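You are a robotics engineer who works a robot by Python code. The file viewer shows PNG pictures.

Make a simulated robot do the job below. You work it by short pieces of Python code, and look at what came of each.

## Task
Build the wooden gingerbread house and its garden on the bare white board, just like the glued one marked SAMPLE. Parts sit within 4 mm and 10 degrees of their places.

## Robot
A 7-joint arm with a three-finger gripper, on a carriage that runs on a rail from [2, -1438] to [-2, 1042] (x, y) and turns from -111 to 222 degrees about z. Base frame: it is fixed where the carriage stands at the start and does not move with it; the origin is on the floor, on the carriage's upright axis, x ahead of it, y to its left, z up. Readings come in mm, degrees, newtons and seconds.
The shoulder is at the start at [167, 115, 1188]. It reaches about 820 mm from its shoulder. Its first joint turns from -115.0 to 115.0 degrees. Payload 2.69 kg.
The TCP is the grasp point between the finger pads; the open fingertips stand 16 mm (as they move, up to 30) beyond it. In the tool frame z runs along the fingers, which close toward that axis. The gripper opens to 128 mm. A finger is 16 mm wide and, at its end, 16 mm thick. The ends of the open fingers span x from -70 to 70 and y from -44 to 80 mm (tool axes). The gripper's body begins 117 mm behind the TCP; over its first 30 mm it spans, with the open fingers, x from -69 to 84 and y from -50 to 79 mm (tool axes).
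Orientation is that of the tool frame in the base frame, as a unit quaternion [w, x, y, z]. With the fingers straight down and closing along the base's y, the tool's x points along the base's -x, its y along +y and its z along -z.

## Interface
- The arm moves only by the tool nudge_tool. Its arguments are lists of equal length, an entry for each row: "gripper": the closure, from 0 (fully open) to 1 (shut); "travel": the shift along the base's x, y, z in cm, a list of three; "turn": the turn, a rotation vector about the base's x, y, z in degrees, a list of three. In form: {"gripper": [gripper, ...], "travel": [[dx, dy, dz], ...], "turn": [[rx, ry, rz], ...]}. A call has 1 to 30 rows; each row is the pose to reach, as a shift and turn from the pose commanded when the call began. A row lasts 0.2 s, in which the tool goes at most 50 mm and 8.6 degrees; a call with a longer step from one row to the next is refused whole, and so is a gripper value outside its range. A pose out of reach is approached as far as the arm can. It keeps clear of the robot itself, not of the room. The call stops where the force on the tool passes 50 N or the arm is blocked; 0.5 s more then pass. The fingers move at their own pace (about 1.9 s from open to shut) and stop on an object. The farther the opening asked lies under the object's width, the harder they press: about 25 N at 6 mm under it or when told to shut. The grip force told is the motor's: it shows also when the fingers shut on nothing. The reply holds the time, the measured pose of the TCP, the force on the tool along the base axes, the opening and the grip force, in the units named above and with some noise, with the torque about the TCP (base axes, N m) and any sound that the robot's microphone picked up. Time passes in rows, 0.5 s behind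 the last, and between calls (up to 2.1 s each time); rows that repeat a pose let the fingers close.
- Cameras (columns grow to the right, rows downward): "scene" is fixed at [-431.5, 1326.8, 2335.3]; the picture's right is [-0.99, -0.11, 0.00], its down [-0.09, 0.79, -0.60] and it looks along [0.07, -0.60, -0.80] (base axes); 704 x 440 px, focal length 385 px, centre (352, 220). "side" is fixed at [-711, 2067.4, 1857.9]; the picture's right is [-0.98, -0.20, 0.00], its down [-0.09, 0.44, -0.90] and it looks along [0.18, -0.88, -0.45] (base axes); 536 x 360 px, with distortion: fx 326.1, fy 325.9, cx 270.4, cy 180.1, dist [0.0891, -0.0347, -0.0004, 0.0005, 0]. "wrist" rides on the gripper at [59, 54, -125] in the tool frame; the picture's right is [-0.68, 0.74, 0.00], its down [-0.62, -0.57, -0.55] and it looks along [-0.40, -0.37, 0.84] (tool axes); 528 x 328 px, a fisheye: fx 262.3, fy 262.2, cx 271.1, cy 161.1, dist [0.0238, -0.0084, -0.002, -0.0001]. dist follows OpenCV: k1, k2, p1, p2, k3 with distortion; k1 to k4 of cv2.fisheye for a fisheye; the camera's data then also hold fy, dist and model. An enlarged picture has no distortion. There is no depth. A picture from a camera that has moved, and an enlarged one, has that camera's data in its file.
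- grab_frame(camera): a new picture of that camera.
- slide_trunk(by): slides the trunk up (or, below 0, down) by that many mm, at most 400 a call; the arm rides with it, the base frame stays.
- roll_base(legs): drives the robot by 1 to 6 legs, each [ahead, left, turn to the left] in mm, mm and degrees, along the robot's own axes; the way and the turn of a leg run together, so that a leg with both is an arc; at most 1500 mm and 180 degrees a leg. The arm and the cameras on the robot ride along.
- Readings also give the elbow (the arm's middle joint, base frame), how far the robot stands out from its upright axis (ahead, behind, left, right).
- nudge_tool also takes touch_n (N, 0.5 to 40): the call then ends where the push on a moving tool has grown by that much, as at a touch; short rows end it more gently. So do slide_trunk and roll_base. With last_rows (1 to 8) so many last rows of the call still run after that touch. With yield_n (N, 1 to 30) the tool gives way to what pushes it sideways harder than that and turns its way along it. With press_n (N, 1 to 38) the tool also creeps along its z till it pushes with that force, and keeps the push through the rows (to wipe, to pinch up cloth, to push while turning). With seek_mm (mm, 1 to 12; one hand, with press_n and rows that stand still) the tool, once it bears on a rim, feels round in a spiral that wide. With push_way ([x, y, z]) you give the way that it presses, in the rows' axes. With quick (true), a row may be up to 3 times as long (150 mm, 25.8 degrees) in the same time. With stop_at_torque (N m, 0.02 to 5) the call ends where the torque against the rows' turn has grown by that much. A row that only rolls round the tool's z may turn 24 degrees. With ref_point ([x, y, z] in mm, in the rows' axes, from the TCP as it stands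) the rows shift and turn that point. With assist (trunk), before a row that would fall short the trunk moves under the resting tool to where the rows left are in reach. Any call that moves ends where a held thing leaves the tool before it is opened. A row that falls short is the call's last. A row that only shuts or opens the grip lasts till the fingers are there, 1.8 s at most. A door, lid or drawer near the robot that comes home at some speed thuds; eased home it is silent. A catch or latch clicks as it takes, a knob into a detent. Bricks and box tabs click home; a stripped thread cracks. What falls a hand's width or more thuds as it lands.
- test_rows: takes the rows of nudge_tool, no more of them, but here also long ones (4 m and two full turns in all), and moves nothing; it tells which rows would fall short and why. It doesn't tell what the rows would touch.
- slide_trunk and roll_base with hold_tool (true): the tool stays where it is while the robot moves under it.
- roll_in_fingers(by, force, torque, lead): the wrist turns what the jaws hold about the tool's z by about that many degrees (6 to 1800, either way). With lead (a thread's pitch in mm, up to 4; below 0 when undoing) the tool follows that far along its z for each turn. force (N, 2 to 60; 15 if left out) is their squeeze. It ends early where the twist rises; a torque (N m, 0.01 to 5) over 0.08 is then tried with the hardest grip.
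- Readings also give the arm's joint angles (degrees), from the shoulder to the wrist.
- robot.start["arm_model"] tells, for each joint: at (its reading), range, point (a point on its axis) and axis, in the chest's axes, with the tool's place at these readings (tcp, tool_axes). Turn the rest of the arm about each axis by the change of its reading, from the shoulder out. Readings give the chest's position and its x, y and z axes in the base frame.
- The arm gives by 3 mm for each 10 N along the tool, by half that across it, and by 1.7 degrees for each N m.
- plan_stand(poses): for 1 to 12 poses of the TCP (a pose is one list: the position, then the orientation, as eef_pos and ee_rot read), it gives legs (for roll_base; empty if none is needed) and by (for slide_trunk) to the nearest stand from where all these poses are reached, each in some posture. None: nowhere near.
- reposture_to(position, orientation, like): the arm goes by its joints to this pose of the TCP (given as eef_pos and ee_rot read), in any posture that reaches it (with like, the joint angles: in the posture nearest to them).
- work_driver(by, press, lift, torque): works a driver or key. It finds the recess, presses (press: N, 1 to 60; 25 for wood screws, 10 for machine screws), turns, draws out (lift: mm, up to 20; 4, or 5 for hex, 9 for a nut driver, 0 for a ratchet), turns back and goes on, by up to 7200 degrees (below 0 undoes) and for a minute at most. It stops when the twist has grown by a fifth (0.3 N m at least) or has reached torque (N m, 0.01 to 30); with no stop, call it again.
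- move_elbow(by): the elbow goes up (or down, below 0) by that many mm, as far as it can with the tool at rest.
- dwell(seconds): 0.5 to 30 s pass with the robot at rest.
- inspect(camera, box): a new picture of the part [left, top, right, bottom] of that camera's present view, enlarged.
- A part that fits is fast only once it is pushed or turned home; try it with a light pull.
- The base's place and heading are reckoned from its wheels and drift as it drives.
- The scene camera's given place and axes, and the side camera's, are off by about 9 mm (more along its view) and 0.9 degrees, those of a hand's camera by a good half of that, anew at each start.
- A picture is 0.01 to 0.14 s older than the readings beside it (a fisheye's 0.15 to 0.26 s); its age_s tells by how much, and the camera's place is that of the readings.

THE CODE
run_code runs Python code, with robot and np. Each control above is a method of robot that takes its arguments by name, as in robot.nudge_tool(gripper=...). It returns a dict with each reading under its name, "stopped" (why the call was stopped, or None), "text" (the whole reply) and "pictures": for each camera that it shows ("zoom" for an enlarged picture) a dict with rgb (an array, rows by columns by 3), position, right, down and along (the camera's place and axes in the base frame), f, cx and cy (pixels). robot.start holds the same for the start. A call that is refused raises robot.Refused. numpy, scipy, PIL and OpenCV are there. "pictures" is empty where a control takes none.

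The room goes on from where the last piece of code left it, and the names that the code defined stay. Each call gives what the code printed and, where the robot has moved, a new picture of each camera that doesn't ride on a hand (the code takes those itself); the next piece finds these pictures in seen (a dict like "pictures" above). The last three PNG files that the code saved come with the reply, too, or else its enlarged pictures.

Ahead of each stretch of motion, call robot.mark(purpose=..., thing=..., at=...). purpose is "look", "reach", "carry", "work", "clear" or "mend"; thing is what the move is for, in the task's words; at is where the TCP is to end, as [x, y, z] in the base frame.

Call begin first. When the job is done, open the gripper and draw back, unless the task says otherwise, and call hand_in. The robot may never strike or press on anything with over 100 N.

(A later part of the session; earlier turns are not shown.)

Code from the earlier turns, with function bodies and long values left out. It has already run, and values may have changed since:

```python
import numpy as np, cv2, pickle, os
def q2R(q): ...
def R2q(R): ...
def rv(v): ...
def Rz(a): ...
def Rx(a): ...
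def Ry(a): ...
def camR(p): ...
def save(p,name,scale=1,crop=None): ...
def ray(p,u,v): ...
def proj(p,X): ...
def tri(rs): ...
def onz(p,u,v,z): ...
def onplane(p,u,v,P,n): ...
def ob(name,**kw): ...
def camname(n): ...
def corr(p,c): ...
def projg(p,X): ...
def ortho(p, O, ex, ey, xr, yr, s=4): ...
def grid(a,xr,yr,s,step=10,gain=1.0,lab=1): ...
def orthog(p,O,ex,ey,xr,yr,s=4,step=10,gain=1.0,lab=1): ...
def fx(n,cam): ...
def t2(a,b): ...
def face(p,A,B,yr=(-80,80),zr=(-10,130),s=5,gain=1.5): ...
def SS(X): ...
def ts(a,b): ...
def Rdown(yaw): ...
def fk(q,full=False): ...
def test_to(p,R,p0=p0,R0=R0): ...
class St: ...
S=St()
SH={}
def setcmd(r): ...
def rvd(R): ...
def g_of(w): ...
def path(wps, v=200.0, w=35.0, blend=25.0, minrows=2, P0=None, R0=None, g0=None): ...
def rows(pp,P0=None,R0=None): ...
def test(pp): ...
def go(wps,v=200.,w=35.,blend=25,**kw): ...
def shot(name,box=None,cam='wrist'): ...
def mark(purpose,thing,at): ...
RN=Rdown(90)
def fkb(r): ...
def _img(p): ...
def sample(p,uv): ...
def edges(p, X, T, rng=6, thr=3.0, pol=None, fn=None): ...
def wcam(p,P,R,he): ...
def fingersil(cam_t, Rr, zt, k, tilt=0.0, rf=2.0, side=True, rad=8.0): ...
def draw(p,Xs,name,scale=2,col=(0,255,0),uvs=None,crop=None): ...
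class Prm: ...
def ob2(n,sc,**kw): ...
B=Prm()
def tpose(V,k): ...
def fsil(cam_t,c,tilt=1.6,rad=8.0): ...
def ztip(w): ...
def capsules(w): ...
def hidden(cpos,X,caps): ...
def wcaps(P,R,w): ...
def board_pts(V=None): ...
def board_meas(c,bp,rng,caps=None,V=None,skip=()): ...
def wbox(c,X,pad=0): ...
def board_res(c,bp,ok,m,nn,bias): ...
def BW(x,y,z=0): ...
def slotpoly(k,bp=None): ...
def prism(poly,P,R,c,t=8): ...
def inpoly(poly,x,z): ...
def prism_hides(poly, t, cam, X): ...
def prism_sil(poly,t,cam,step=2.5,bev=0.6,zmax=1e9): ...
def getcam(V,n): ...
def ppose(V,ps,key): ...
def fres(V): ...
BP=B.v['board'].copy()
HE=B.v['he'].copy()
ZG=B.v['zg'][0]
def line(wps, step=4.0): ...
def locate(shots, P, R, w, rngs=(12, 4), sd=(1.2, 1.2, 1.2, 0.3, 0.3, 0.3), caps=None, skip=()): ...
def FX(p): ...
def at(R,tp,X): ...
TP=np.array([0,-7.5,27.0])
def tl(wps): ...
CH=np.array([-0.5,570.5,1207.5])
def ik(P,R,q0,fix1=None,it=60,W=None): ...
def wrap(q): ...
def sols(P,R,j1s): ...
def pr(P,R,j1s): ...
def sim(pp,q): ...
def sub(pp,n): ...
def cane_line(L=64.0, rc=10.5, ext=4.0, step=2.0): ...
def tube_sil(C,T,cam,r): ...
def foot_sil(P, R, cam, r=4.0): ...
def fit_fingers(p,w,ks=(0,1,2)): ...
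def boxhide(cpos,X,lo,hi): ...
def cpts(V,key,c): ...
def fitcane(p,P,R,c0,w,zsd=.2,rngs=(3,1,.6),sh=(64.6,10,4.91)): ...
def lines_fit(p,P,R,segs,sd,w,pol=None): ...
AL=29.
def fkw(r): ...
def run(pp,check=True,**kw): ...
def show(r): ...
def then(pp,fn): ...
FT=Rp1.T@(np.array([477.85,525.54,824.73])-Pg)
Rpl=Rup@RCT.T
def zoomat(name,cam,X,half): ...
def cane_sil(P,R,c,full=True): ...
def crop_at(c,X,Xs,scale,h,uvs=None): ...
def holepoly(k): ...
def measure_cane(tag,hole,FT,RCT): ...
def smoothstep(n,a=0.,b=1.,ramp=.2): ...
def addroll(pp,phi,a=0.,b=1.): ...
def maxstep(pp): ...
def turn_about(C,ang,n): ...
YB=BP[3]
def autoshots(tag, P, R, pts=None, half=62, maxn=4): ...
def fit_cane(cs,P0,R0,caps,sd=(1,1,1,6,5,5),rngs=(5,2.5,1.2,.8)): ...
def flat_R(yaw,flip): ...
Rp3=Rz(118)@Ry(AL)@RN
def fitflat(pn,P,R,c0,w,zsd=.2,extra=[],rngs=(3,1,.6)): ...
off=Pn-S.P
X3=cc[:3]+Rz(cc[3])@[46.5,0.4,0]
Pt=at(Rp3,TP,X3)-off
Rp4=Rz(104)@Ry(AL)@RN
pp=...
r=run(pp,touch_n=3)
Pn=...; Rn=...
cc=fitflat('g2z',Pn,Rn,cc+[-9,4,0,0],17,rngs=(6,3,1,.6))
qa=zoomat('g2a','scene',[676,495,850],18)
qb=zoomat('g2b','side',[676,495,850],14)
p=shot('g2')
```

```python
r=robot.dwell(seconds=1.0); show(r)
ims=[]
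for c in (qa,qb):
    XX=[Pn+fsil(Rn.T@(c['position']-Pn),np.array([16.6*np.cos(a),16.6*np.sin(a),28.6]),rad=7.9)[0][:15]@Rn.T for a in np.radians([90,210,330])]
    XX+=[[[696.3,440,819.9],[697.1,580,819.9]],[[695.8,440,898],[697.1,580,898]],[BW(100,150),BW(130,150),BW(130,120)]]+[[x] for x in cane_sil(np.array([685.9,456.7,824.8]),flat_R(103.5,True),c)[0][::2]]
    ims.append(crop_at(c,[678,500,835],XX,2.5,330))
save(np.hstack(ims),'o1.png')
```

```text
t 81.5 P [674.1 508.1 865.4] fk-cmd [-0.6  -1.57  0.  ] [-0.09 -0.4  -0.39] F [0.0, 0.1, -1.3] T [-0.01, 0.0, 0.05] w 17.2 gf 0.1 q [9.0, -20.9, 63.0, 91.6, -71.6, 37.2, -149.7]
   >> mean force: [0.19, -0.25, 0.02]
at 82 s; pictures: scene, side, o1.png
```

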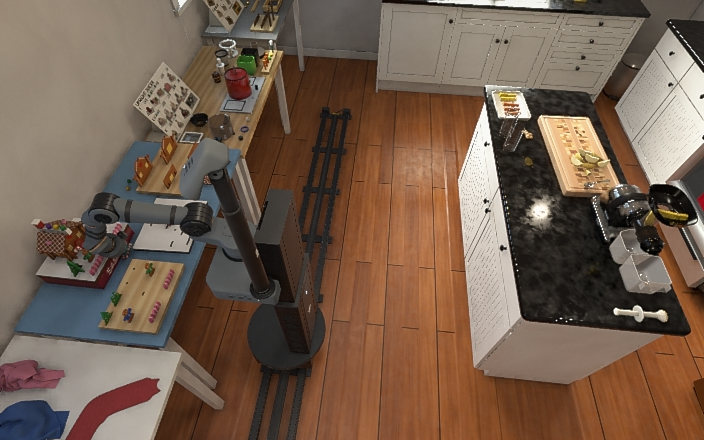

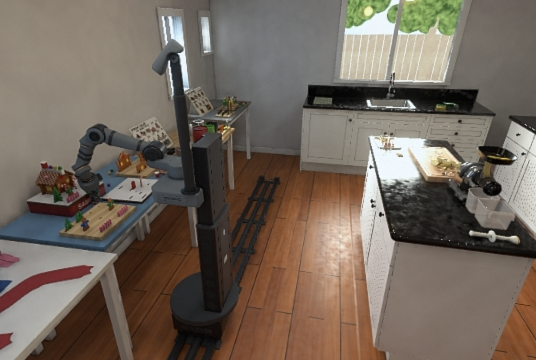

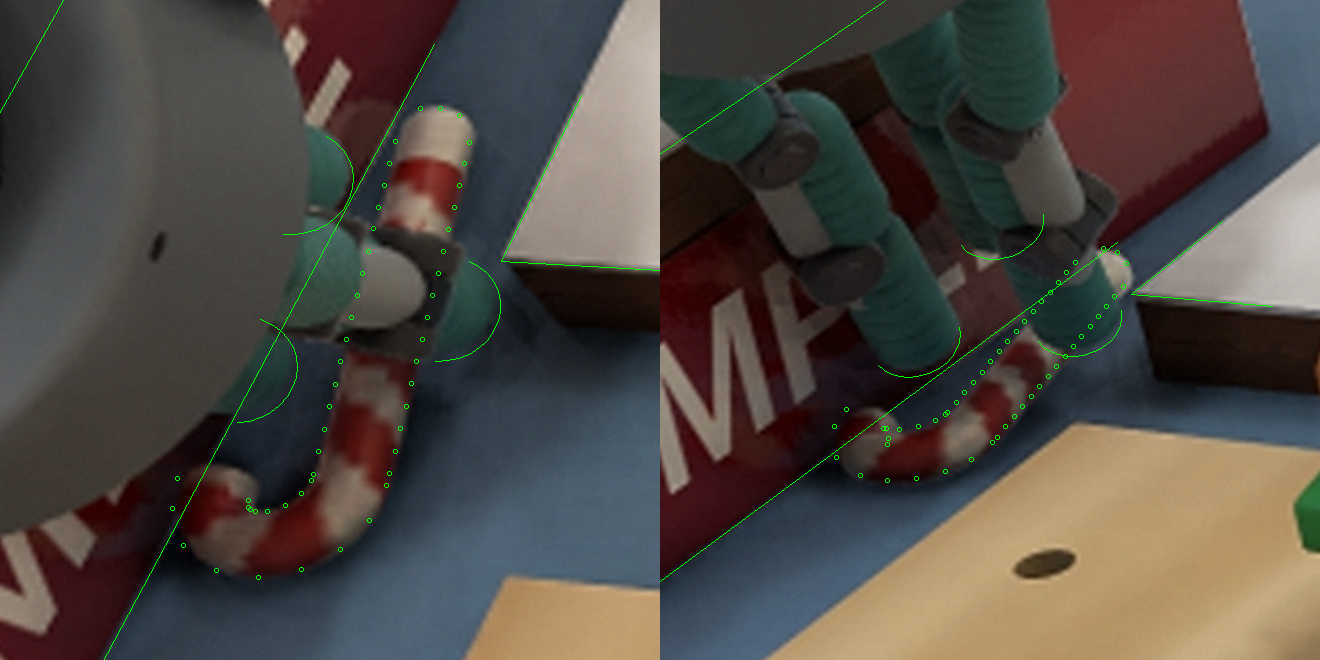

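```python
off=Pn-S.P
X3=np.array([685.9,456.7,826.3])+Rz(103.5)@[46.5,0.4,0]+[-1.0,0,0]
Pt=at(Rp3,TP,X3)-off; print(Pt-S.P)
pp=line([(np.r_[Pt[:2],S.P[2]-1.5],None,2),(Pt,None,2.5)])
pp=then(pp,lambda:[(at(Rz(118-14*max(0,k*1.3-.3))@Ry(AL)@RN,TP,X3+k*np.array([-10,5,0]))-off,Rz(118-14*max(0,k*1.3-.3))@Ry(AL)@RN,S.g) for k in np.arange(1,7)/6])
r=run(pp,touch_n=4)
p=shot('g3z',[190,60,350,220]); save(p['rgb'].astype(float).__pow__(.8).__mul__(3.2).clip(0,255),'w2.png',1.4)
Pn,Rn=locate(autoshots('g3',S.P+off,S.R)+['g3z'],S.P+off,S.R,17,caps=[(BW(2,-10,5),BW(2,-10,45),12),(BW(2,10,5),BW(2,10,45),12)],skip=['door','hm'])
cc=fitflat('g3z',Pn,Rn,np.array([676,460,824.8,103.5]),17,rngs=(6,3,1,.6)); print('pinch point in cane frame',Rz(cc[3]).T@(Pn+Rn@TP-cc[:3]))
```

```text
[ -1.4    0.38 -10.17]
t 84.3 P [665.2 514.1 855.2] fk-cmd [ 0.69 -0.77 -1.15] [ 0.01 -0.05 -0.34] F [-0.6, 0.2, -0.1] T [-0.01, -0.02, 0.02] w 17.2 gf 0.0 q [4.1, -16.0, 67.6, 82.3, -61.0, 46.6, -153.2]
locate [ 2.   -1.55 -0.6   0.32  0.41  0.61] sd [0.32 0.51 0.38 0.06 0.07 0.1 ] n [79, 12, 1] med 0.64
flat [679.06 464.92 824.86 105.09] [0.12 0.18 0.2  0.18] [21]
pinch point in cane frame [42.64  2.52  0.8 ]
at 84 s; pictures: scene, side, w2.png
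```

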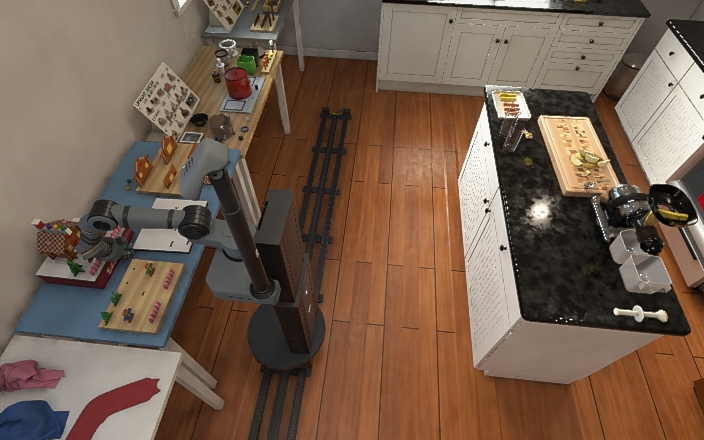

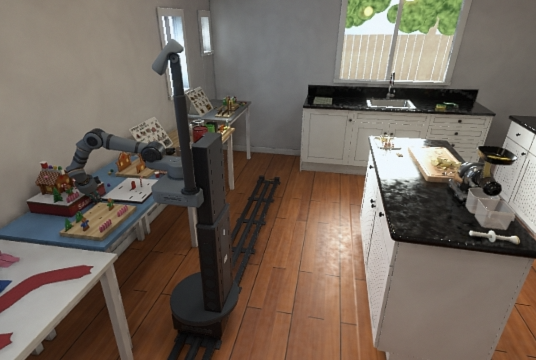

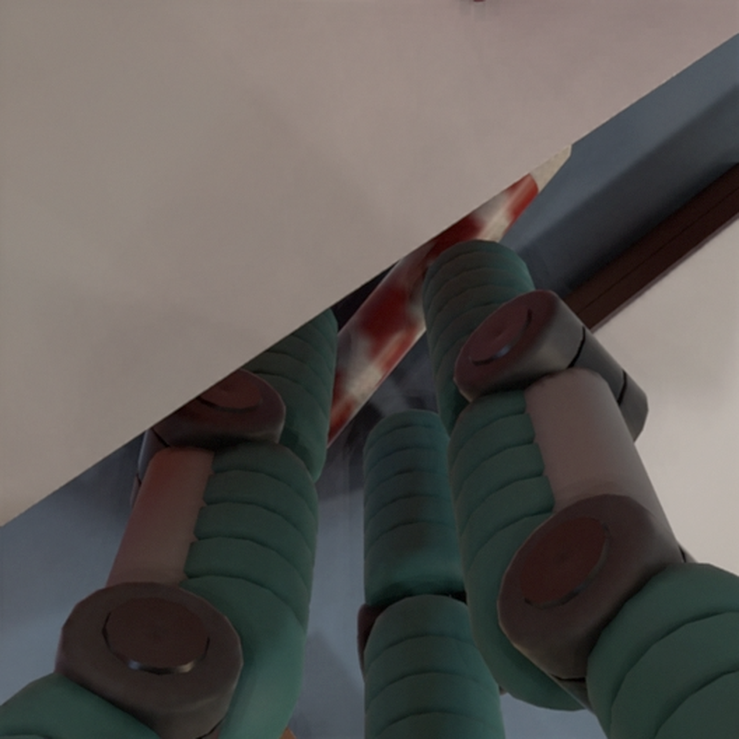

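```python
pp=line([(S.P+[1.2,0.8,-5],None,1.3)])
r=run(pp,touch_n=2.5)
assert r['stopped']
r=run([(S.P+[0,0,-1.5],S.R,g_of(14)),(S.P+[0,0,-3],S.R,g_of(7)),(S.P+[0,0,-3],S.R,g_of(7))])
p=shot('g4z',[200,70,350,220]); print(fit_fingers(p,13))
mark('carry','candy cane',at(Rpl,FT,BW(-30,34,-9)))
r=go([(S.P+[0,0,10],None,None,25),(S.P+[0,0,30],None,None,50),(S.P+[-8,0,60],None,None,80)],blend=15)
p2=shot('g5z',[200,70,350,220]); save(np.hstack([p['rgb'],p2['rgb'],SH['c6z']['rgb']]).astype(float).__pow__(.8).__mul__(3.2).clip(0,255),'w2.png',1)
```

```text
cmd now [665.55 514.17 854.12] short of the end by [ 0.59  0.4  -2.47]
t 85.8 P [665.1 514.5 852.5] fk-cmd [-0.01 -1.4  -0.23] [-0.05 -0.01 -0.34] F [-0.6, 1.2, 0.5] T [-0.02, 0.02, 0.03] w 17.2 gf 0.2 q [4.1, -16.0, 67.9, 82.1, -61.1, 46.6, -153.1]
   >> stopped in row 5: the force on the tool changed by as much as was asked; the commanded pose now lies on the row's line, as far along as the tool got
t 86.6 P [665.1 515.3 851.6] fk-cmd [ 1.35 -0.95  1.54] [-0.13 -0.05 -0.33] F [0.3, -0.6, 4.4] T [0.01, 0.04, 0.0] w 12.6 gf 14.4 q [3.9, -15.8, 68.3, 81.5, -61.1, 46.8, -153.3]
{0: array([-0.02, 14.42, 28.2 ]), 1: array([-12.42,  -6.96,  28.21]), 2: array([12.34, -6.44, 28.21])}
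t 88.5 P [658.8 514.7 909.5] fk-cmd [ 1.14 -0.92 -0.33] [-0.04 -0.11 -0.37] F [0.6, 0.0, -0.3] T [0.02, 0.02, -0.04] w 12.6 gf 14.4 q [4.2, -16.4, 57.8, 88.8, -59.0, 49.4, -157.4]
at 88 s; pictures: scene, side, w2.png
```

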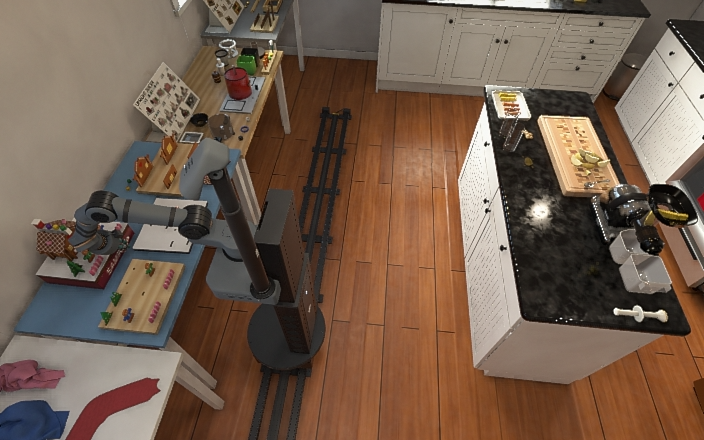

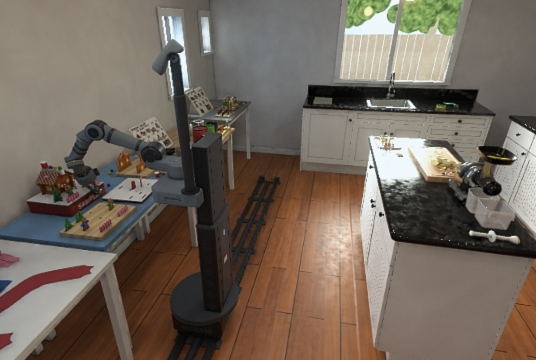

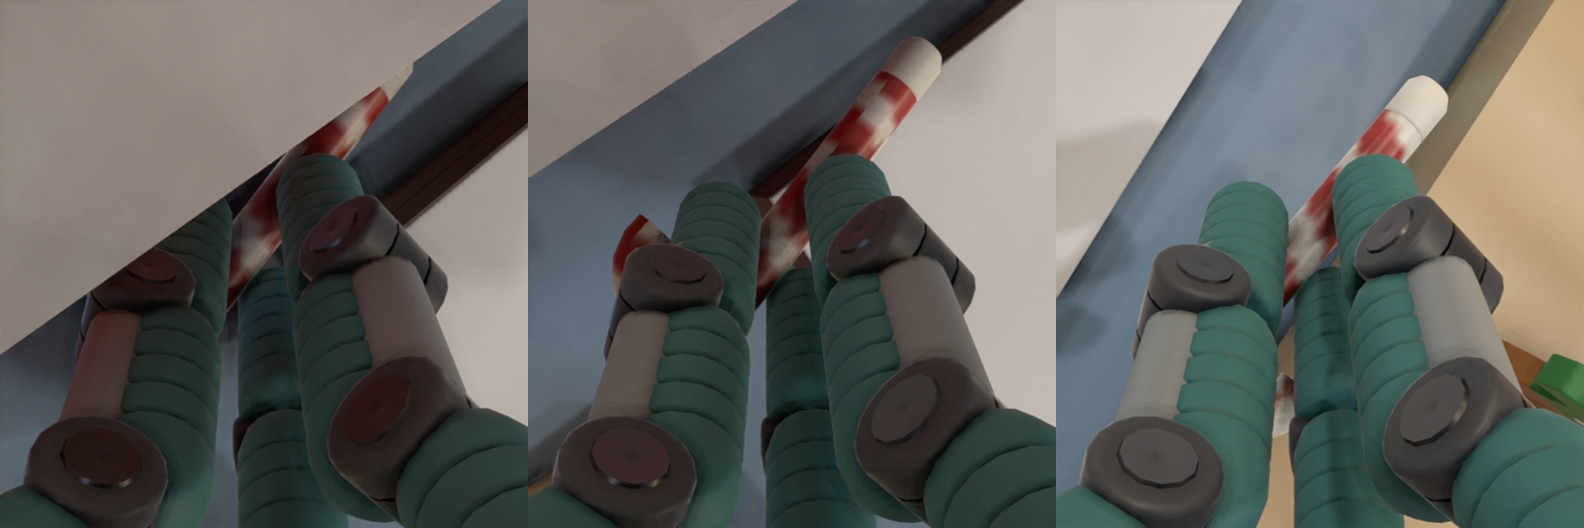

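```python
Pn,Rn=locate(autoshots('g5',S.P+[-1.3,-.5,-1],S.R)+['g5z'],S.P+[-1.3,-.5,-1],S.R,13,caps=[(BW(2,-10,5),BW(2,-10,45),12),(BW(2,10,5),BW(2,10,45),12)],skip=['door','hm'])
Rc0=flat_R(101.5,True); Pc0=Pn+Rn@[0,-6.8,26]-Rc0@[52,0,0]
qa=zoomat('g5a','scene',Pc0+Rc0@[40,0,0],16); qb=zoomat('g5b','side',Pc0+Rc0@[40,0,0],12)
shot('g5y',[190,60,350,220]); cw=wcam(SH['g5y'],Pn,Rn,HE)
Pc,Rc=fit_cane([cw,qa,qb],Pc0,Rc0,wcaps(Pn,Rn,12.5)+[(Pn+Rn@[0,0,-120],Pn+Rn@[0,0,-190],54)],sd=(3,2,2,4,3,3),rngs=(3,2,1.2,.8))
FT2=Rn.T@(Pc-Pn); RCT2=Rn.T@Rc; print(FT2,RCT2,'pinch in cane',Rc.T@(Pn+Rn@[0,-6.8,26]-Pc))
```

```text
locate [-0.96  0.86 -2.11  0.02  0.09 -0.04] sd [0.15 0.16 0.21 0.03 0.03 0.04] n [175, 36, 0, 2] med 0.44
cane [-2.55  4.54  1.39  0.63  0.53 -4.68] [0.06 0.04 0.08 0.51 0.1  0.07] [42, 50, 55]
[ 2.19 40.38 53.7 ] [[-0.04  1.   -0.01]
 [-0.87 -0.04 -0.49]
 [-0.49 -0.01  0.87]] pinch in cane [54.75 -0.08 -0.87]
at 88 s; pictures: o1.png
```

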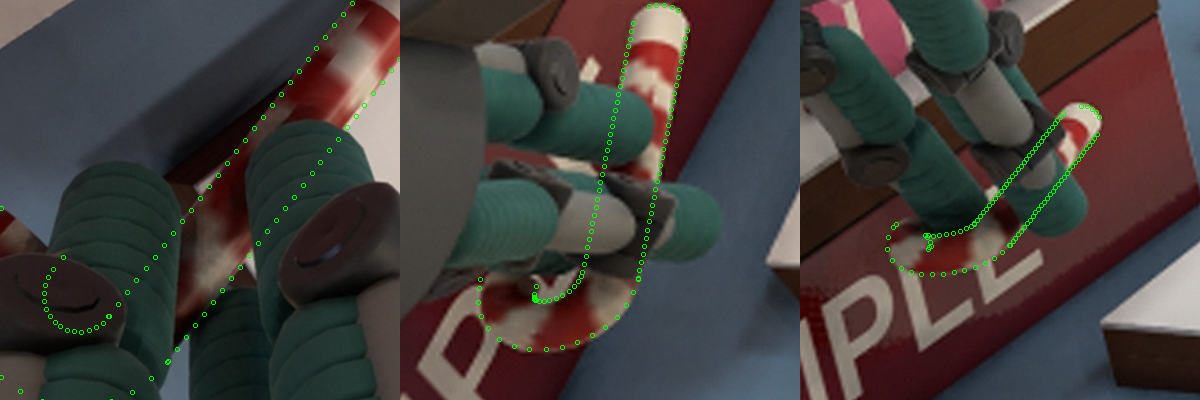

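```python
Rup2=Rz(YB)@np.array([[0,0,1],[0,-1,0],[1,0,0.]]); Rpl2=Rup2@RCT2.T; print(rvd(Rpl2@Rpl.T))
mid=Rx(-13)@Ry(-12)@RN
w=[(at(RN,TP,[565,470,955]),Rx(5)@Rz(20)@RN),(at(mid,TP,[497,430,958]),mid),(at(Rpl2,FT2,BW(-30,34,40)),Rpl2),(at(Rpl2,FT2,BW(-30,34,12))+[.5,-.5,0],None,None,70)]
pp=path(w,w=34,v=200,blend=25); print(len(pp),maxstep(pp),robot.test_rows(**rows(sub(pp,28)+[(at(Rpl2,FT2,BW(-30,34,-12)),Rpl2,.9)]))['text'])
r=run(pp)
if r['grip_force']>5:
    FT=FT2; RCT=RCT2
    shot('g6z0',[255,40,360,145])
    Pn,Rn,Pf,Rf=measure_cane('g6','hp',FT2,RCT2)
```

```text
[ 2.19  0.58 -0.54]
29 (np.float64(19.8), np.float64(6.8)) every row is in reach
t 95.0 P [474.3 366.3 911.3] fk-cmd [ 1.71 -1.04  0.92] [ 0.31 -0.13 -0.14] F [0.4, 0.3, 0.2] T [-0.01, -0.01, -0.01] w 12.6 gf 14.5 q [-27.7, 111.2, 67.3, 117.9, -63.6, -71.9, -73.1]
locate [-0.66  0.36 -1.5  -0.14 -0.3  -0.03] sd [0.09 0.08 0.08 0.03 0.03 0.05] n [41, 67, 34, 17] med 0.73
cane [ 0.04 -1.1  -0.08  1.75 -0.12  1.26] [0.06 0.04 0.06 0.41 0.09 0.09] [41, 65, 66]
to hole [ -0.04  -0.79 -10.68] axis [-0.   -0.02  1.  ] hook [ 0.06 -1.   -0.02]
at 95 s; pictures: scene, side, o1.png
```

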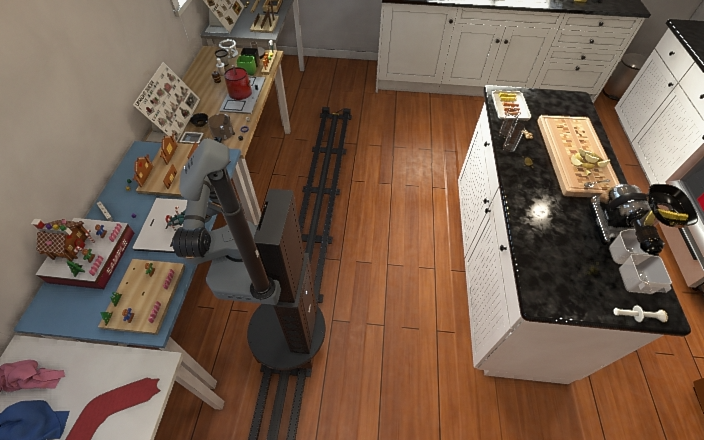

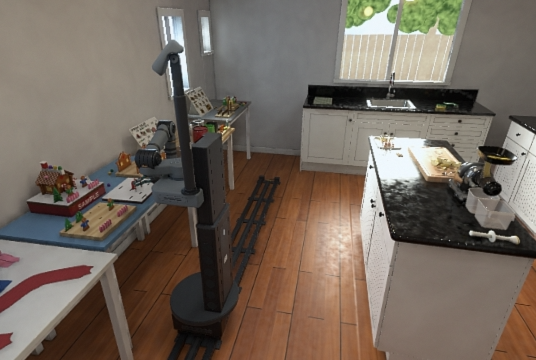

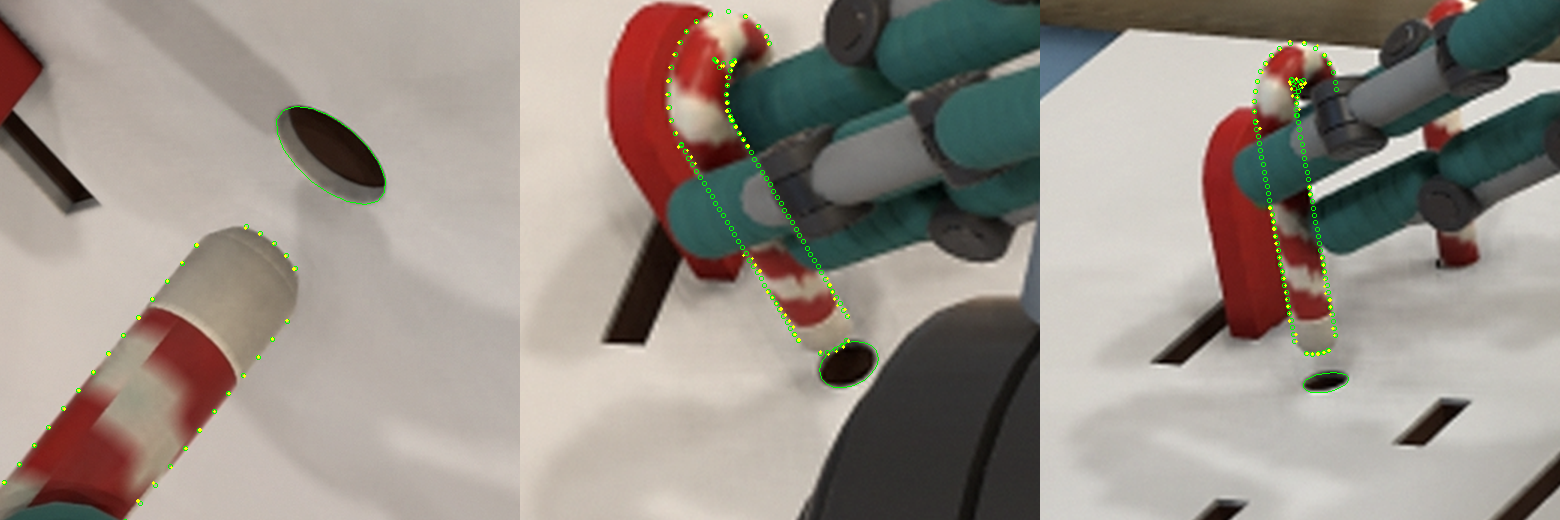

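```python
P0=S.P.copy()
pp=line([(P0+[0,-.85,-6],None,3),(P0+[0,-.85,-22.5],None,2.5)])
r=run(pp,touch_n=3.5)
print(S.P-P0)
p=shot('g7z',[255,40,360,145]); q=zoomat('g7s','side',BW(-30,34,30),14)
save(np.hstack([p['rgb'],cv2.resize(q['rgb'],(792,528))]),'w1.png',.9)
```

```text
cmd now [472.84 363.93 893.09] short of the end by [ 0.    0.   -3.14]
t 97.9 P [473.2 364.1 890.8] fk-cmd [ 1.52 -1.01  0.  ] [ 0.33 -0.15 -0.12] F [0.1, -0.2, 0.8] T [-0.03, -0.03, 0.01] w 12.6 gf 13.8 q [-27.0, 110.7, 71.4, 115.2, -63.0, -72.1, -74.6]
   >> stopped in row 10: the force on the tool changed by as much as was asked; the commanded pose now lies on the row's line, as far along as the tool got
[  0.    -0.85 -19.36]
at 98 s; pictures: scene, side, w1.png
```

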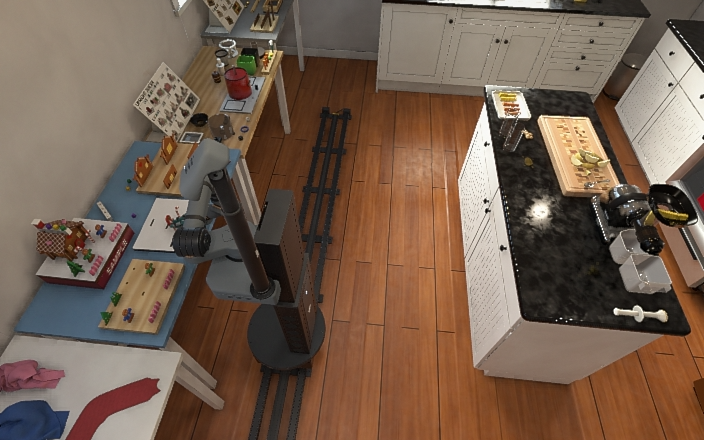

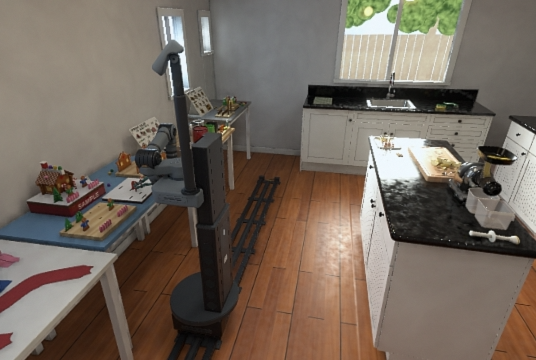

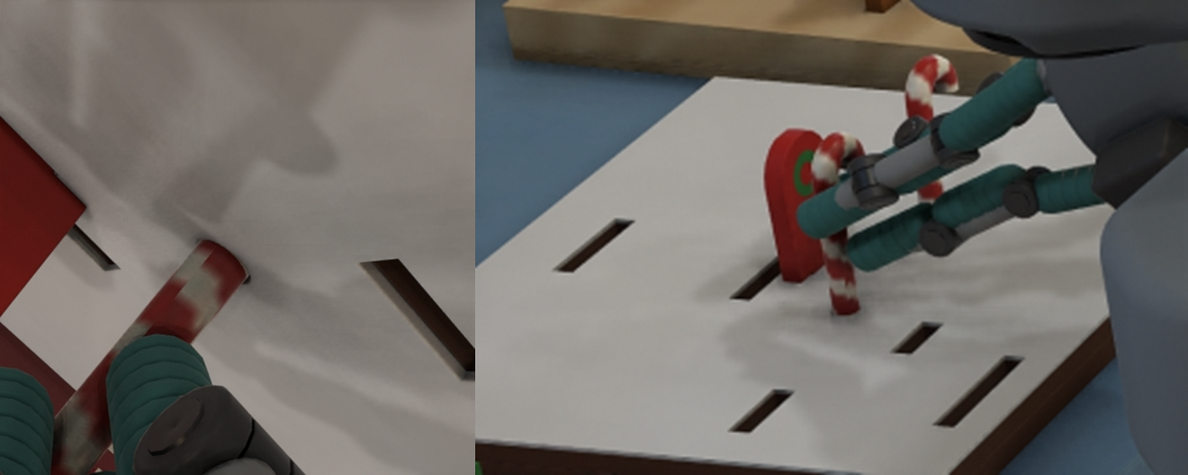

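```python
Pb=S.P-S.R[:,2]*24+[0,0,-4]
mark('clear','candy cane',Pb)
pp=[(S.P+[0,0,-.6],S.R,g_of(15.5)),(S.P+[0,0,-2.2],S.R,g_of(19))]+path([(Pb,None,None,70)],P0=S.P+[0,0,-2.2],g0=g_of(19),blend=10)
r=run(pp)
Ph=BW(-26.4,23,52+28.5+32)
mark('reach','candy cane',Ph-[0,0,35])
w=[(at(Rpl,TP,BW(-64,34,88)),Rx(-4)@Ry(-48)@RN,g_of(29)),(Ph+[-15,5,18],Rx(-13)@Ry(-12)@RN),(Ph,Rdown(90+YB))]
pp=path(w,w=24,blend=20); print(len(pp),maxstep(pp))
r=run(pp)
p=shot('h1z',[200,50,350,200]); q=zoomat('h1s','side',BW(-30,34,50),16); q2=zoomat('h1c','scene',BW(-30,34,50),20)
DCAPS=[(BW(2,-10,5),BW(2,-10,45),12),(BW(2,10,5),BW(2,10,45),12)]
Pn,Rn=locate(autoshots('h1',S.P,S.R),S.P,S.R,29,caps=DCAPS,skip=['door','hm','hp'])
Pc,Rc=fit_cane([wcam(SH['h1z'],Pn,Rn,HE),q,q2],BW(-30,34,-9),Rup2@Rz(2),wcaps(Pn,Rn,29))
print('crook centre',Rz(YB).T@(Pc+Rc@[64.6,10,0]-BP[:3]),'top',(Pc+Rc@[79.5,10,0])[2]-BP[2],'hook',Rz(YB).T@Rc[:,1])
```

```text
t 99.2 P [453.  362.4 899. ] fk-cmd [ 1.79 -1.44  0.07] [ 0.28 -0.05 -0.14] F [-0.7, 0.3, -0.6] T [-0.02, -0.01, 0.0] w 18.8 gf 0.0 q [-25.7, 113.7, 69.7, 117.3, -67.2, -71.4, -75.4]
16 (np.float64(11.8), np.float64(4.8))
t 103.4 P [504.1 354.5 949.4] fk-cmd [ 2.19 -2.25  0.27] [ 0.14  0.33 -0.45] F [0.3, 0.6, 0.1] T [0.0, 0.03, 0.01] w 28.7 gf 0.1 q [35.6, -14.3, 36.5, 114.1, -8.8, 34.5, -121.9]
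locate [-0.96 -0.12 -3.57 -0.15  0.08 -0.2 ] sd [0.18 0.16 0.09 0.07 0.07 0.03] n [35, 60, 0, 7] med 0.27
cane [-1.16  0.02 -0.25  1.4  -0.64 -0.42] [0.12 0.09 0.08 0.26 0.09 0.11] [55, 85, 80]
crook centre [-29.3   22.26  54.14] top 69.03140858210907 hook [ 0.02 -1.   -0.03]
at 103 s; pictures: scene, side, o1.png
```

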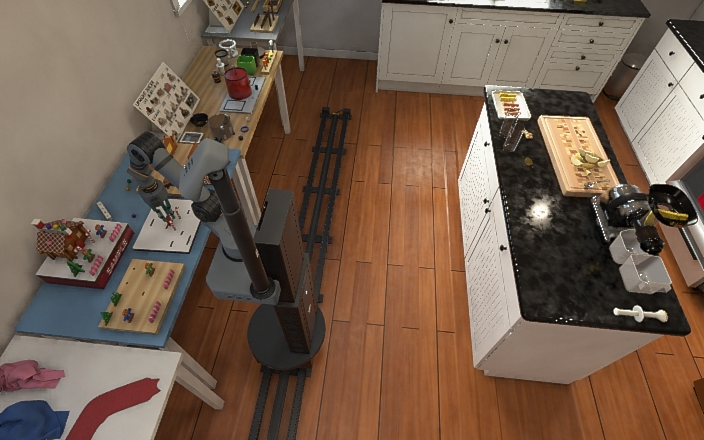

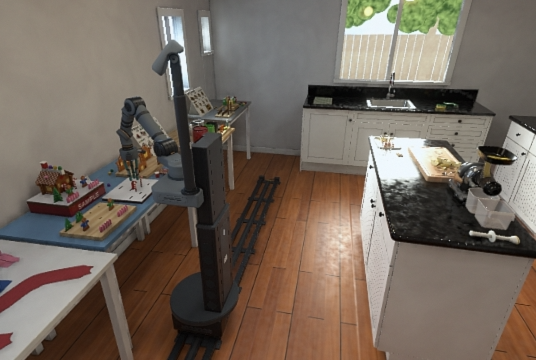

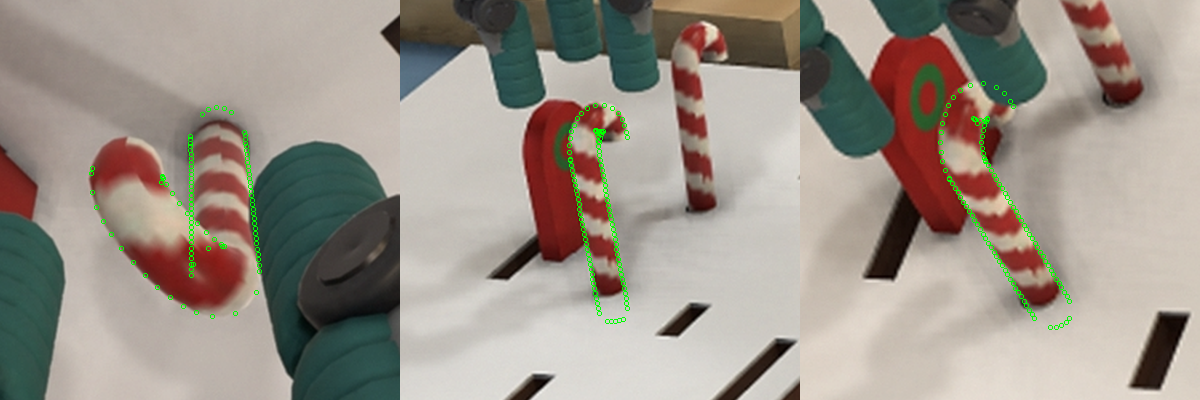

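```python
CH[2]=1205.5; S.P[2]-=2.0
off=Pn-S.P
Pt=BW(-29.6+3.6,23,49+28.5)-off
pp=path([(Pt+[0,0,18],None,None),(Pt,None,None)],v=70,blend=12); pp+=[(Pt,S.R,g_of(13))]
r=run(pp)
if r['grip_force']>3 and np.linalg.norm(r['ft_force'])<4:
    mark('work','candy cane',BW(-33.6,45,77.5))
    pp=turn_about(BW(-30,34)-off,-179.5,25); f=smoothstep(25)
    pp=[(a[0]+k*(off-np.array([-2.0,-1.5,off[2]])),a[1],a[2]) for a,k in zip(pp,f)]
    print(maxstep(pp)); r=run(pp)
    p=shot('h2z',[200,70,350,220]); q=zoomat('h2s','side',BW(-30,34,40),16)
    save(np.hstack([p['rgb'],cv2.resize(q['rgb'],(792,528))]),'w2.png',.9)
```

```text
t 105.4 P [504.6 355.3 916.7] fk-cmd [ 0.74 -1.01 -0.32] [ 0.17  0.18 -0.43] F [-0.4, 0.3, 0.1] T [0.0, -0.13, -0.02] w 16.1 gf 9.1 q [35.5, -14.3, 41.6, 114.7, -6.8, 27.7, -120.2]
(np.float64(1.8), np.float64(8.2))
t 110.7 P [497.3 378.2 918. ] fk-cmd [ 1.8  -1.27  0.86] [-0.07  0.22 -0.39] F [-0.3, -0.9, 0.5] T [-0.03, 0.07, -0.02] w 16.1 gf 9.0 q [8.4, 22.1, 40.2, 118.0, -6.9, 25.4, 51.2]
at 111 s; pictures: scene, side, w2.png
```

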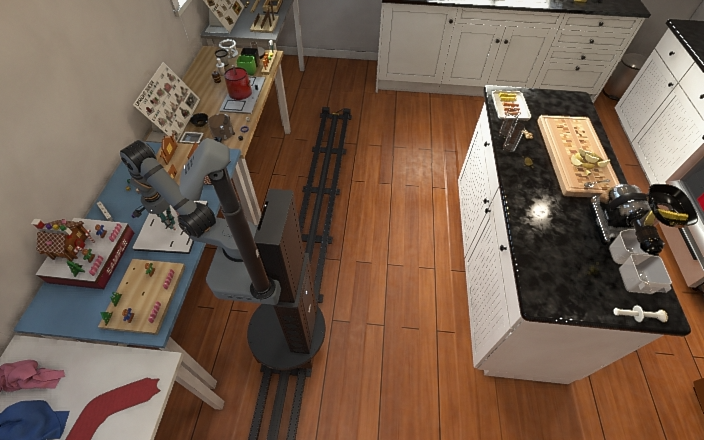

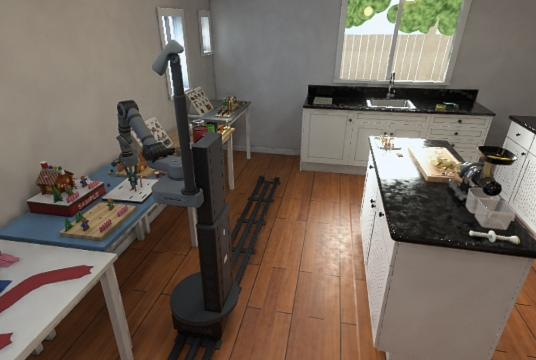

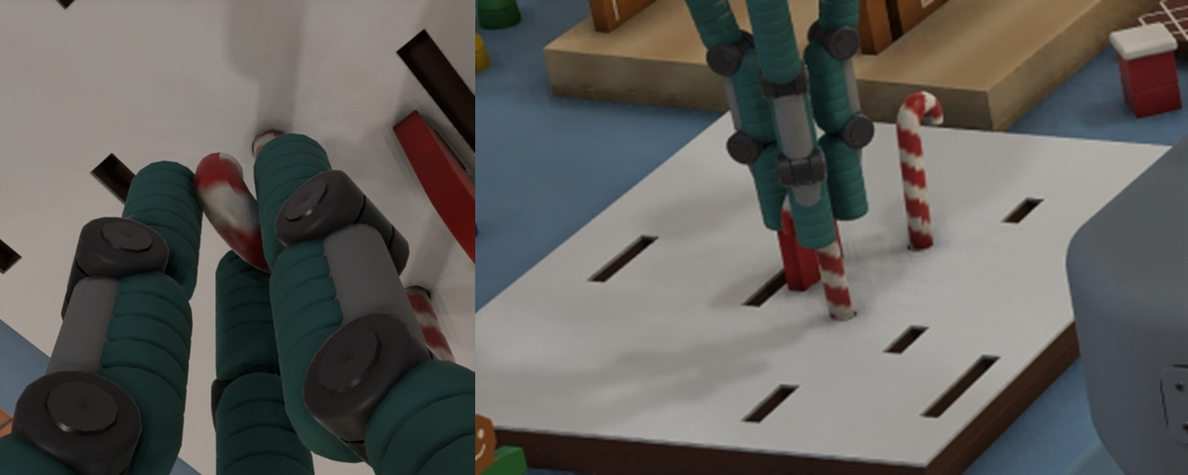

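```python
lib = r'''
def sym(h): return [tuple(p) for p in h]+[(-x,z) for x,z in h[::-1] if x!=0]
def tab(w,L=9): return [(w/2-1.5,-L),(w/2,-L+2),(w/2,0)]
SHAPE={'treeA':sym(tab(32)+[(29,0),(18,23.5),(22,23.5),(12,52),(4.5,52),(4.5,26)]),
'treeB':sym([(4.5,26),(4.5,0),(29,0),(18,23.5),(22.3,23.5),(13.5,44.7),(16.8,44.7),(0,80)]),
'man':sym(tab(24)+[(20,0),(20,6),(14,18.4),(12,32.5),(25.5,32),(25.5,40.5),(9,45),(12,49),(12,60),(6,67.5)]),
'fence':sym(tab(54)+[(43,0),(43,25),(36,35),(29,25),(25,25),(18,35),(11,25),(7,25),(0,35)])}
def shp(name,sx=1.0): return [(x*sx,z) for x,z in SHAPE[name]]
def fit_part(name,views,P0,R0,sd=(1.5,1.5,.3,1.5,1.,2.),rngs=(2.5,1.2,.7),zmin=-99,zmax=1e9,sx=None,t=8,out='o1.png',h=220,extra=[],floor=None):
    # views: (camera, capsules); part frame x along, y through, z up
    L=Prm(); L.add('c',np.zeros(6),sd); L.add('sx',0.0,1e-4 if sx is None else sx); poly=SHAPE[name]
    def pose(V): return P0+R0@V['c'][:3],R0@rv(V['c'][3:])
    def pts(V,X): P,R=pose(V); return P+(X*[1+V['sx'][0]/100,1,1])@R.T
    for rng in rngs:
        M=[]
        for c,caps in views:
            P,R=pose(L.v); sc=c['f']/np.linalg.norm(P-c['position']); X,T=prism_sil(poly,t,R.T@(c['position']-P),step=max(1.5,5/sc),zmax=zmax); W=pts(L.v,X)
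            ok,m,nn=edges(c,W,T@R.T,rng=max(2,rng*sc),thr=3); ok&=~hidden(c['position'],W,caps)&(X[:,2]>zmin)
            if floor is not None: ok&=W[:,2]>floor
            M.append((c,X[ok],m[ok],nn[ok],max(.6,.13*sc)))
        L.solve(lambda V:np.concatenate([((proj(c,pts(V,X))-m)*nn).sum(1)/sg for c,X,m,nn,sg in M]),loss='cauchy')
    P,R=pose(L.v); print(name,L.v['c'],'sd',L.sd['c'],'sx',L.v['sx'],[len(m[1]) for m in M],'med',np.median(np.abs(L.r)).round(2))
    ims=[]; zc=0.3*max(z for x,z in poly) if zmax>1e8 else 5
    for c,X,m,nn,sg in M:
        sc=c['f']/np.linalg.norm(P-c['position']); ims.append(crop_at(c,P+R@[0,0,zc],[[x] for x in pts(L.v,X)]+extra,min(3,h/sc/(1.25*max(30,max(x for x,z in poly)))),h))
    L.im=np.hstack(ims)
    if out: save(L.im,out)
    return P,R,L
'''
open('lib15.py','w').write(lib); exec(lib)
TR={}; ims=[]
for nm,sh,xy,dz in [('treeA','treeA',(597.5,742),0),('treeB','treeB',(597,821.5),-18),('green','man',(508.8,601),0),('blue','man',(508,811),0),('fence1','fence',(418.5,632),0),('fence2','fence',(418,782),0)]:
    X=np.r_[xy,ZG+dz]; vs=[(zoomat('tmp1','scene',X+[0,0,25-dz],15),[]),(zoomat('tmp2','side',X+[0,0,25-dz],12),[])]
    P,R,L=fit_part(sh,vs,X,Rz(90),sd=(2,2,.3 if dz==0 else 1,1.5,.5,1),zmin=-dz-.3,sx=3,out=None,h=130); TR[nm]=(P,R); ims.append(L.im); print('   ',P,rvd(R))
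save(np.vstack([np.hstack(ims[:3]),np.hstack(ims[3:])]),'o1.png')
```

```text
treeA [-0.17 -0.79 -0.79  1.18 -0.82  0.58] sd [0.08 0.09 0.11 0.11 0.1  0.15] sx [-0.25] [88, 87] med 0.91
    [598.29 741.83 844.52] [ 1.57  0.29 90.58]
treeB [ 1.94  1.34  0.88  2.64 -1.63  2.59] sd [0.12 0.15 0.13 0.14 0.12 0.31] sx [4.62] [66, 53] med 0.55
    [595.66 823.44 828.19] [ 3.38  0.79 92.56]
man [ 1.6   1.32  0.97  1.58 -1.24  0.33] sd [0.12 0.11 0.12 0.11 0.13 0.16] sx [2.09] [96, 69] med 1.05
    [507.48 602.6  846.28] [ 2.22  0.27 90.32]
man [ 1.71  0.53  1.08  1.84 -1.25  0.52] sd [0.08 0.09 0.09 0.1  0.09 0.14] sx [1.98] [101, 76] med 1.07
    [507.47 812.71 846.39] [ 2.43  0.47 90.51]
fence [ 0.16  0.08 -0.66 -1.23  1.12 -0.61] sd [0.07 0.07 0.09 0.12 0.12 0.09] sx [-3.09] [112, 101] med 0.82
    [418.42 632.16 844.65] [-1.85 -0.09 89.38]
fence [ 0.1  -0.65 -0.86 -1.23  0.95 -0.55] sd [0.06 0.07 0.08 0.12 0.11 0.08] sx [-2.84] [114, 103] med 0.9
    [418.65 782.1  844.45] [-1.71 -0.21 89.45]
at 111 s; pictures: o1.png
```

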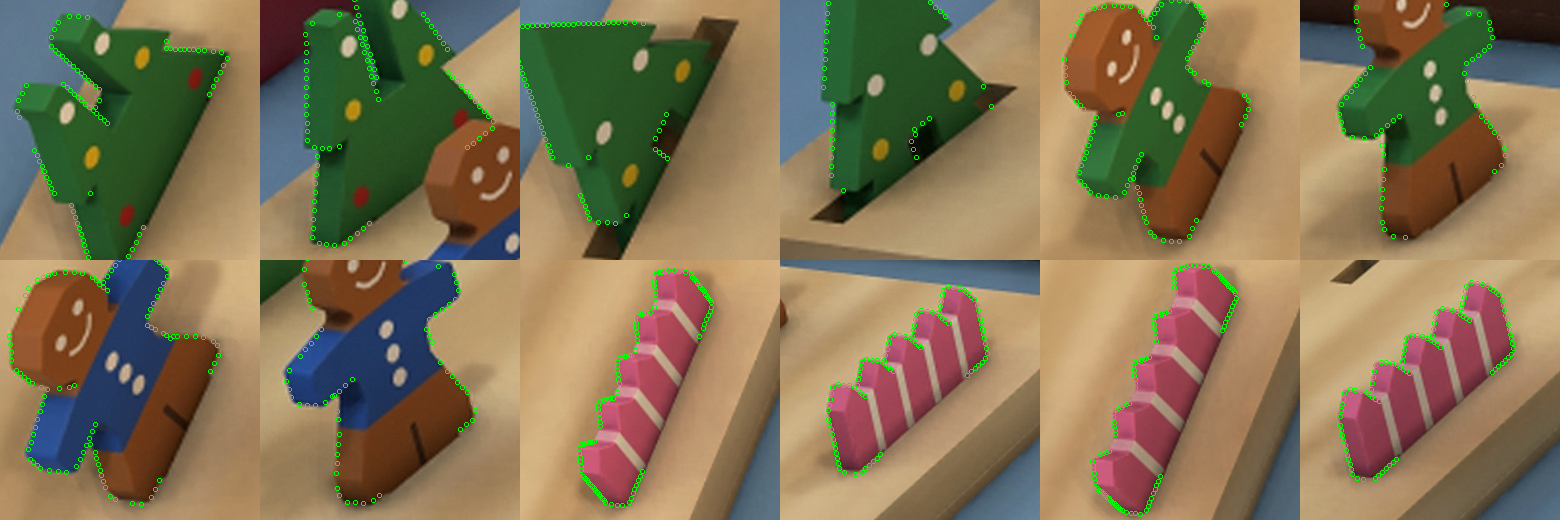

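```python
lib = r'''
def refine_shape(name,insts,rngs=(2.0,1.2,.7),fixz0=True,vsd=.8,t=8):
    # insts: (P0,R0,views,zmin,sd)
    L=Prm(); poly0=np.array(SHAPE[name],float); n=len(poly0); half=[i for i in range(n) if poly0[i,0]>=0]
    mi=[[k for k,j in enumerate(half) if abs(poly0[j,0]-abs(poly0[i,0]))<1e-6 and abs(poly0[j,1]-poly0[i,1])<1e-6][0] for i in range(n)]; sg=np.sign(poly0[:,0])
    L.add('v',np.zeros(2*len(half)),np.array([[vsd if poly0[j,1]>=0 and not(poly0[j,1]==0 and poly0[j-1,1]<0) else 1e-3,vsd if poly0[j,1]>0 else 1e-3] for j in half]).ravel())
    for k,I in enumerate(insts): L.add('c%d'%k,np.zeros(6),I[4])
    def D(V): d=V['v'].reshape(-1,2)[mi].copy(); d[:,0]*=sg; return d
    def pose(V,k): return insts[k][0]+insts[k][1]@V['c%d'%k][:3],insts[k][1]@rv(V['c%d'%k][3:])
    for rng in rngs:
        M=[]; D0=D(L.v); poly=poly0+D0
        for k,I in enumerate(insts):
            for c,caps in I[2]:
                P,R=pose(L.v,k); sc=c['f']/np.linalg.norm(P-c['position']); X,T=prism_sil(poly,t,R.T@(c['position']-P),step=max(1.2,5/sc)); W=P+X@R.T
                ok,m,nn=edges(c,W,T@R.T,rng=max(2,rng*sc),thr=3); ok&=~hidden(c['position'],W,caps)&(X[:,2]>I[3]); X=X[ok]
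                a=poly; b=np.roll(poly,-1,0); q=X[:,None,[0,2]]; f=np.clip(((q-a)*(b-a)).sum(2)/((b-a)**2).sum(1),0,1); j=np.linalg.norm(a+f[...,None]*(b-a)-q,axis=2).argmin(1); Wt=np.zeros((len(X),n)); ii=np.arange(len(X)); Wt[ii,j]=1-f[ii,j]; Wt[ii,(j+1)%n]+=f[ii,j]
                M.append((k,c,X,Wt,m[ok],nn[ok],max(.6,.13*sc)))
        def res(V):
            d=D(V)-D0; out=[]
            for k,c,X,Wt,m,nn,s in M:
                Y=X.copy(); Y[:,[0,2]]+=Wt@d; P,R=pose(V,k); out.append(((proj(c,P+Y@R.T)-m)*nn).sum(1)/s)
            return np.concatenate(out)
        L.solve(res,loss='cauchy')
    poly=poly0+D(L.v); SHAPE[name]=[tuple(p) for p in poly]; print(name,poly[half].round(1).tolist(),'med',np.median(np.abs(L.r)).round(2))
    out=[pose(L.v,k) for k in range(len(insts))]
    for P,R in out: print('   ',P,rvd(R))
    return out
'''
open('lib16.py','w').write(lib); exec(lib)
SHAPE['fence']=[(x*.97 if z>=0 and abs(x)>27.1 else x,z) for x,z in SHAPE['fence']]
cw={n:(getcam(B.v,n),wcaps(*tpose(B.v,'p2'),34)) for n in ['a1L','a1R','a1z']}
def vws(X): return [(zoomat('tmp1','scene',X,15),[]),(zoomat('tmp2','side',X,12),[])]
sdu=(2,2,.15,.4,.1,.7)
def inst(nm,extra=[],dz=0): X=np.r_[TR[nm][0][:2],ZG+dz]; return (X,Rz(90),vws(X+[0,0,25-dz])+extra,-dz-.3,sdu if dz==0 else (2,2,1,1,.1,.7))
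TR['treeA'],=refine_shape('treeA',[inst('treeA',[cw['a1z']])])
TR['treeB'],=refine_shape('treeB',[inst('treeB',dz=-18)])
TR['green'],TR['blue']=refine_shape('man',[inst('green',[cw['a1L']]),inst('blue')])
TR['fence1'],TR['fence2']=refine_shape('fence',[inst('fence1'),inst('fence2',[cw['a1R']])])
```

```text
treeA [[14.5, -9.0], [16.0, -7.0], [16.0, -0.0], [29.0, -0.0], [16.5, 24.3], [22.9, 23.4], [8.8, 53.3], [4.8, 53.4], [4.6, 26.4]] med 0.31
    [598.07 742.08 845.07] [ 0.12  0.07 90.12]
treeB [[4.6, 25.8], [4.7, 0.0], [29.0, 0.0], [18.1, 23.0], [23.2, 21.9], [12.0, 44.9], [18.0, 43.9], [0.0, 82.6]] med 0.28
    [598.06 822.07 826.65] [ 0.23  0.06 90.25]
man [[10.5, -9.0], [12.0, -7.0], [12.0, -0.0], [19.6, -0.0], [20.1, 7.3], [13.7, 20.7], [11.0, 33.4], [25.7, 33.3], [25.8, 43.4], [9.4, 46.7], [11.5, 45.6], [12.6, 62.9], [6.2, 69.4]] med 0.46
    [508.05 602.19 845.2 ] [ 0.07  0.1  89.98]
    [508.03 812.37 845.4 ] [ 0.12  0.05 89.94]
fence [[25.5, -9.0], [27.0, -7.0], [27.0, -0.0], [41.9, 0.0], [41.9, 25.9], [36.0, 33.7], [29.8, 25.5], [24.0, 25.8], [18.0, 33.7], [11.8, 25.5], [6.0, 25.7], [0.0, 33.7]] med 0.27
    [417.92 632.64 845.34] [-0.01 -0.11 90.  ]
    [418.19 782.51 845.15] [-0.04 -0.14 90.  ]
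at 111 s; pictures: 341_zoom.png, 342_zoom.png, 343_zoom.png
```

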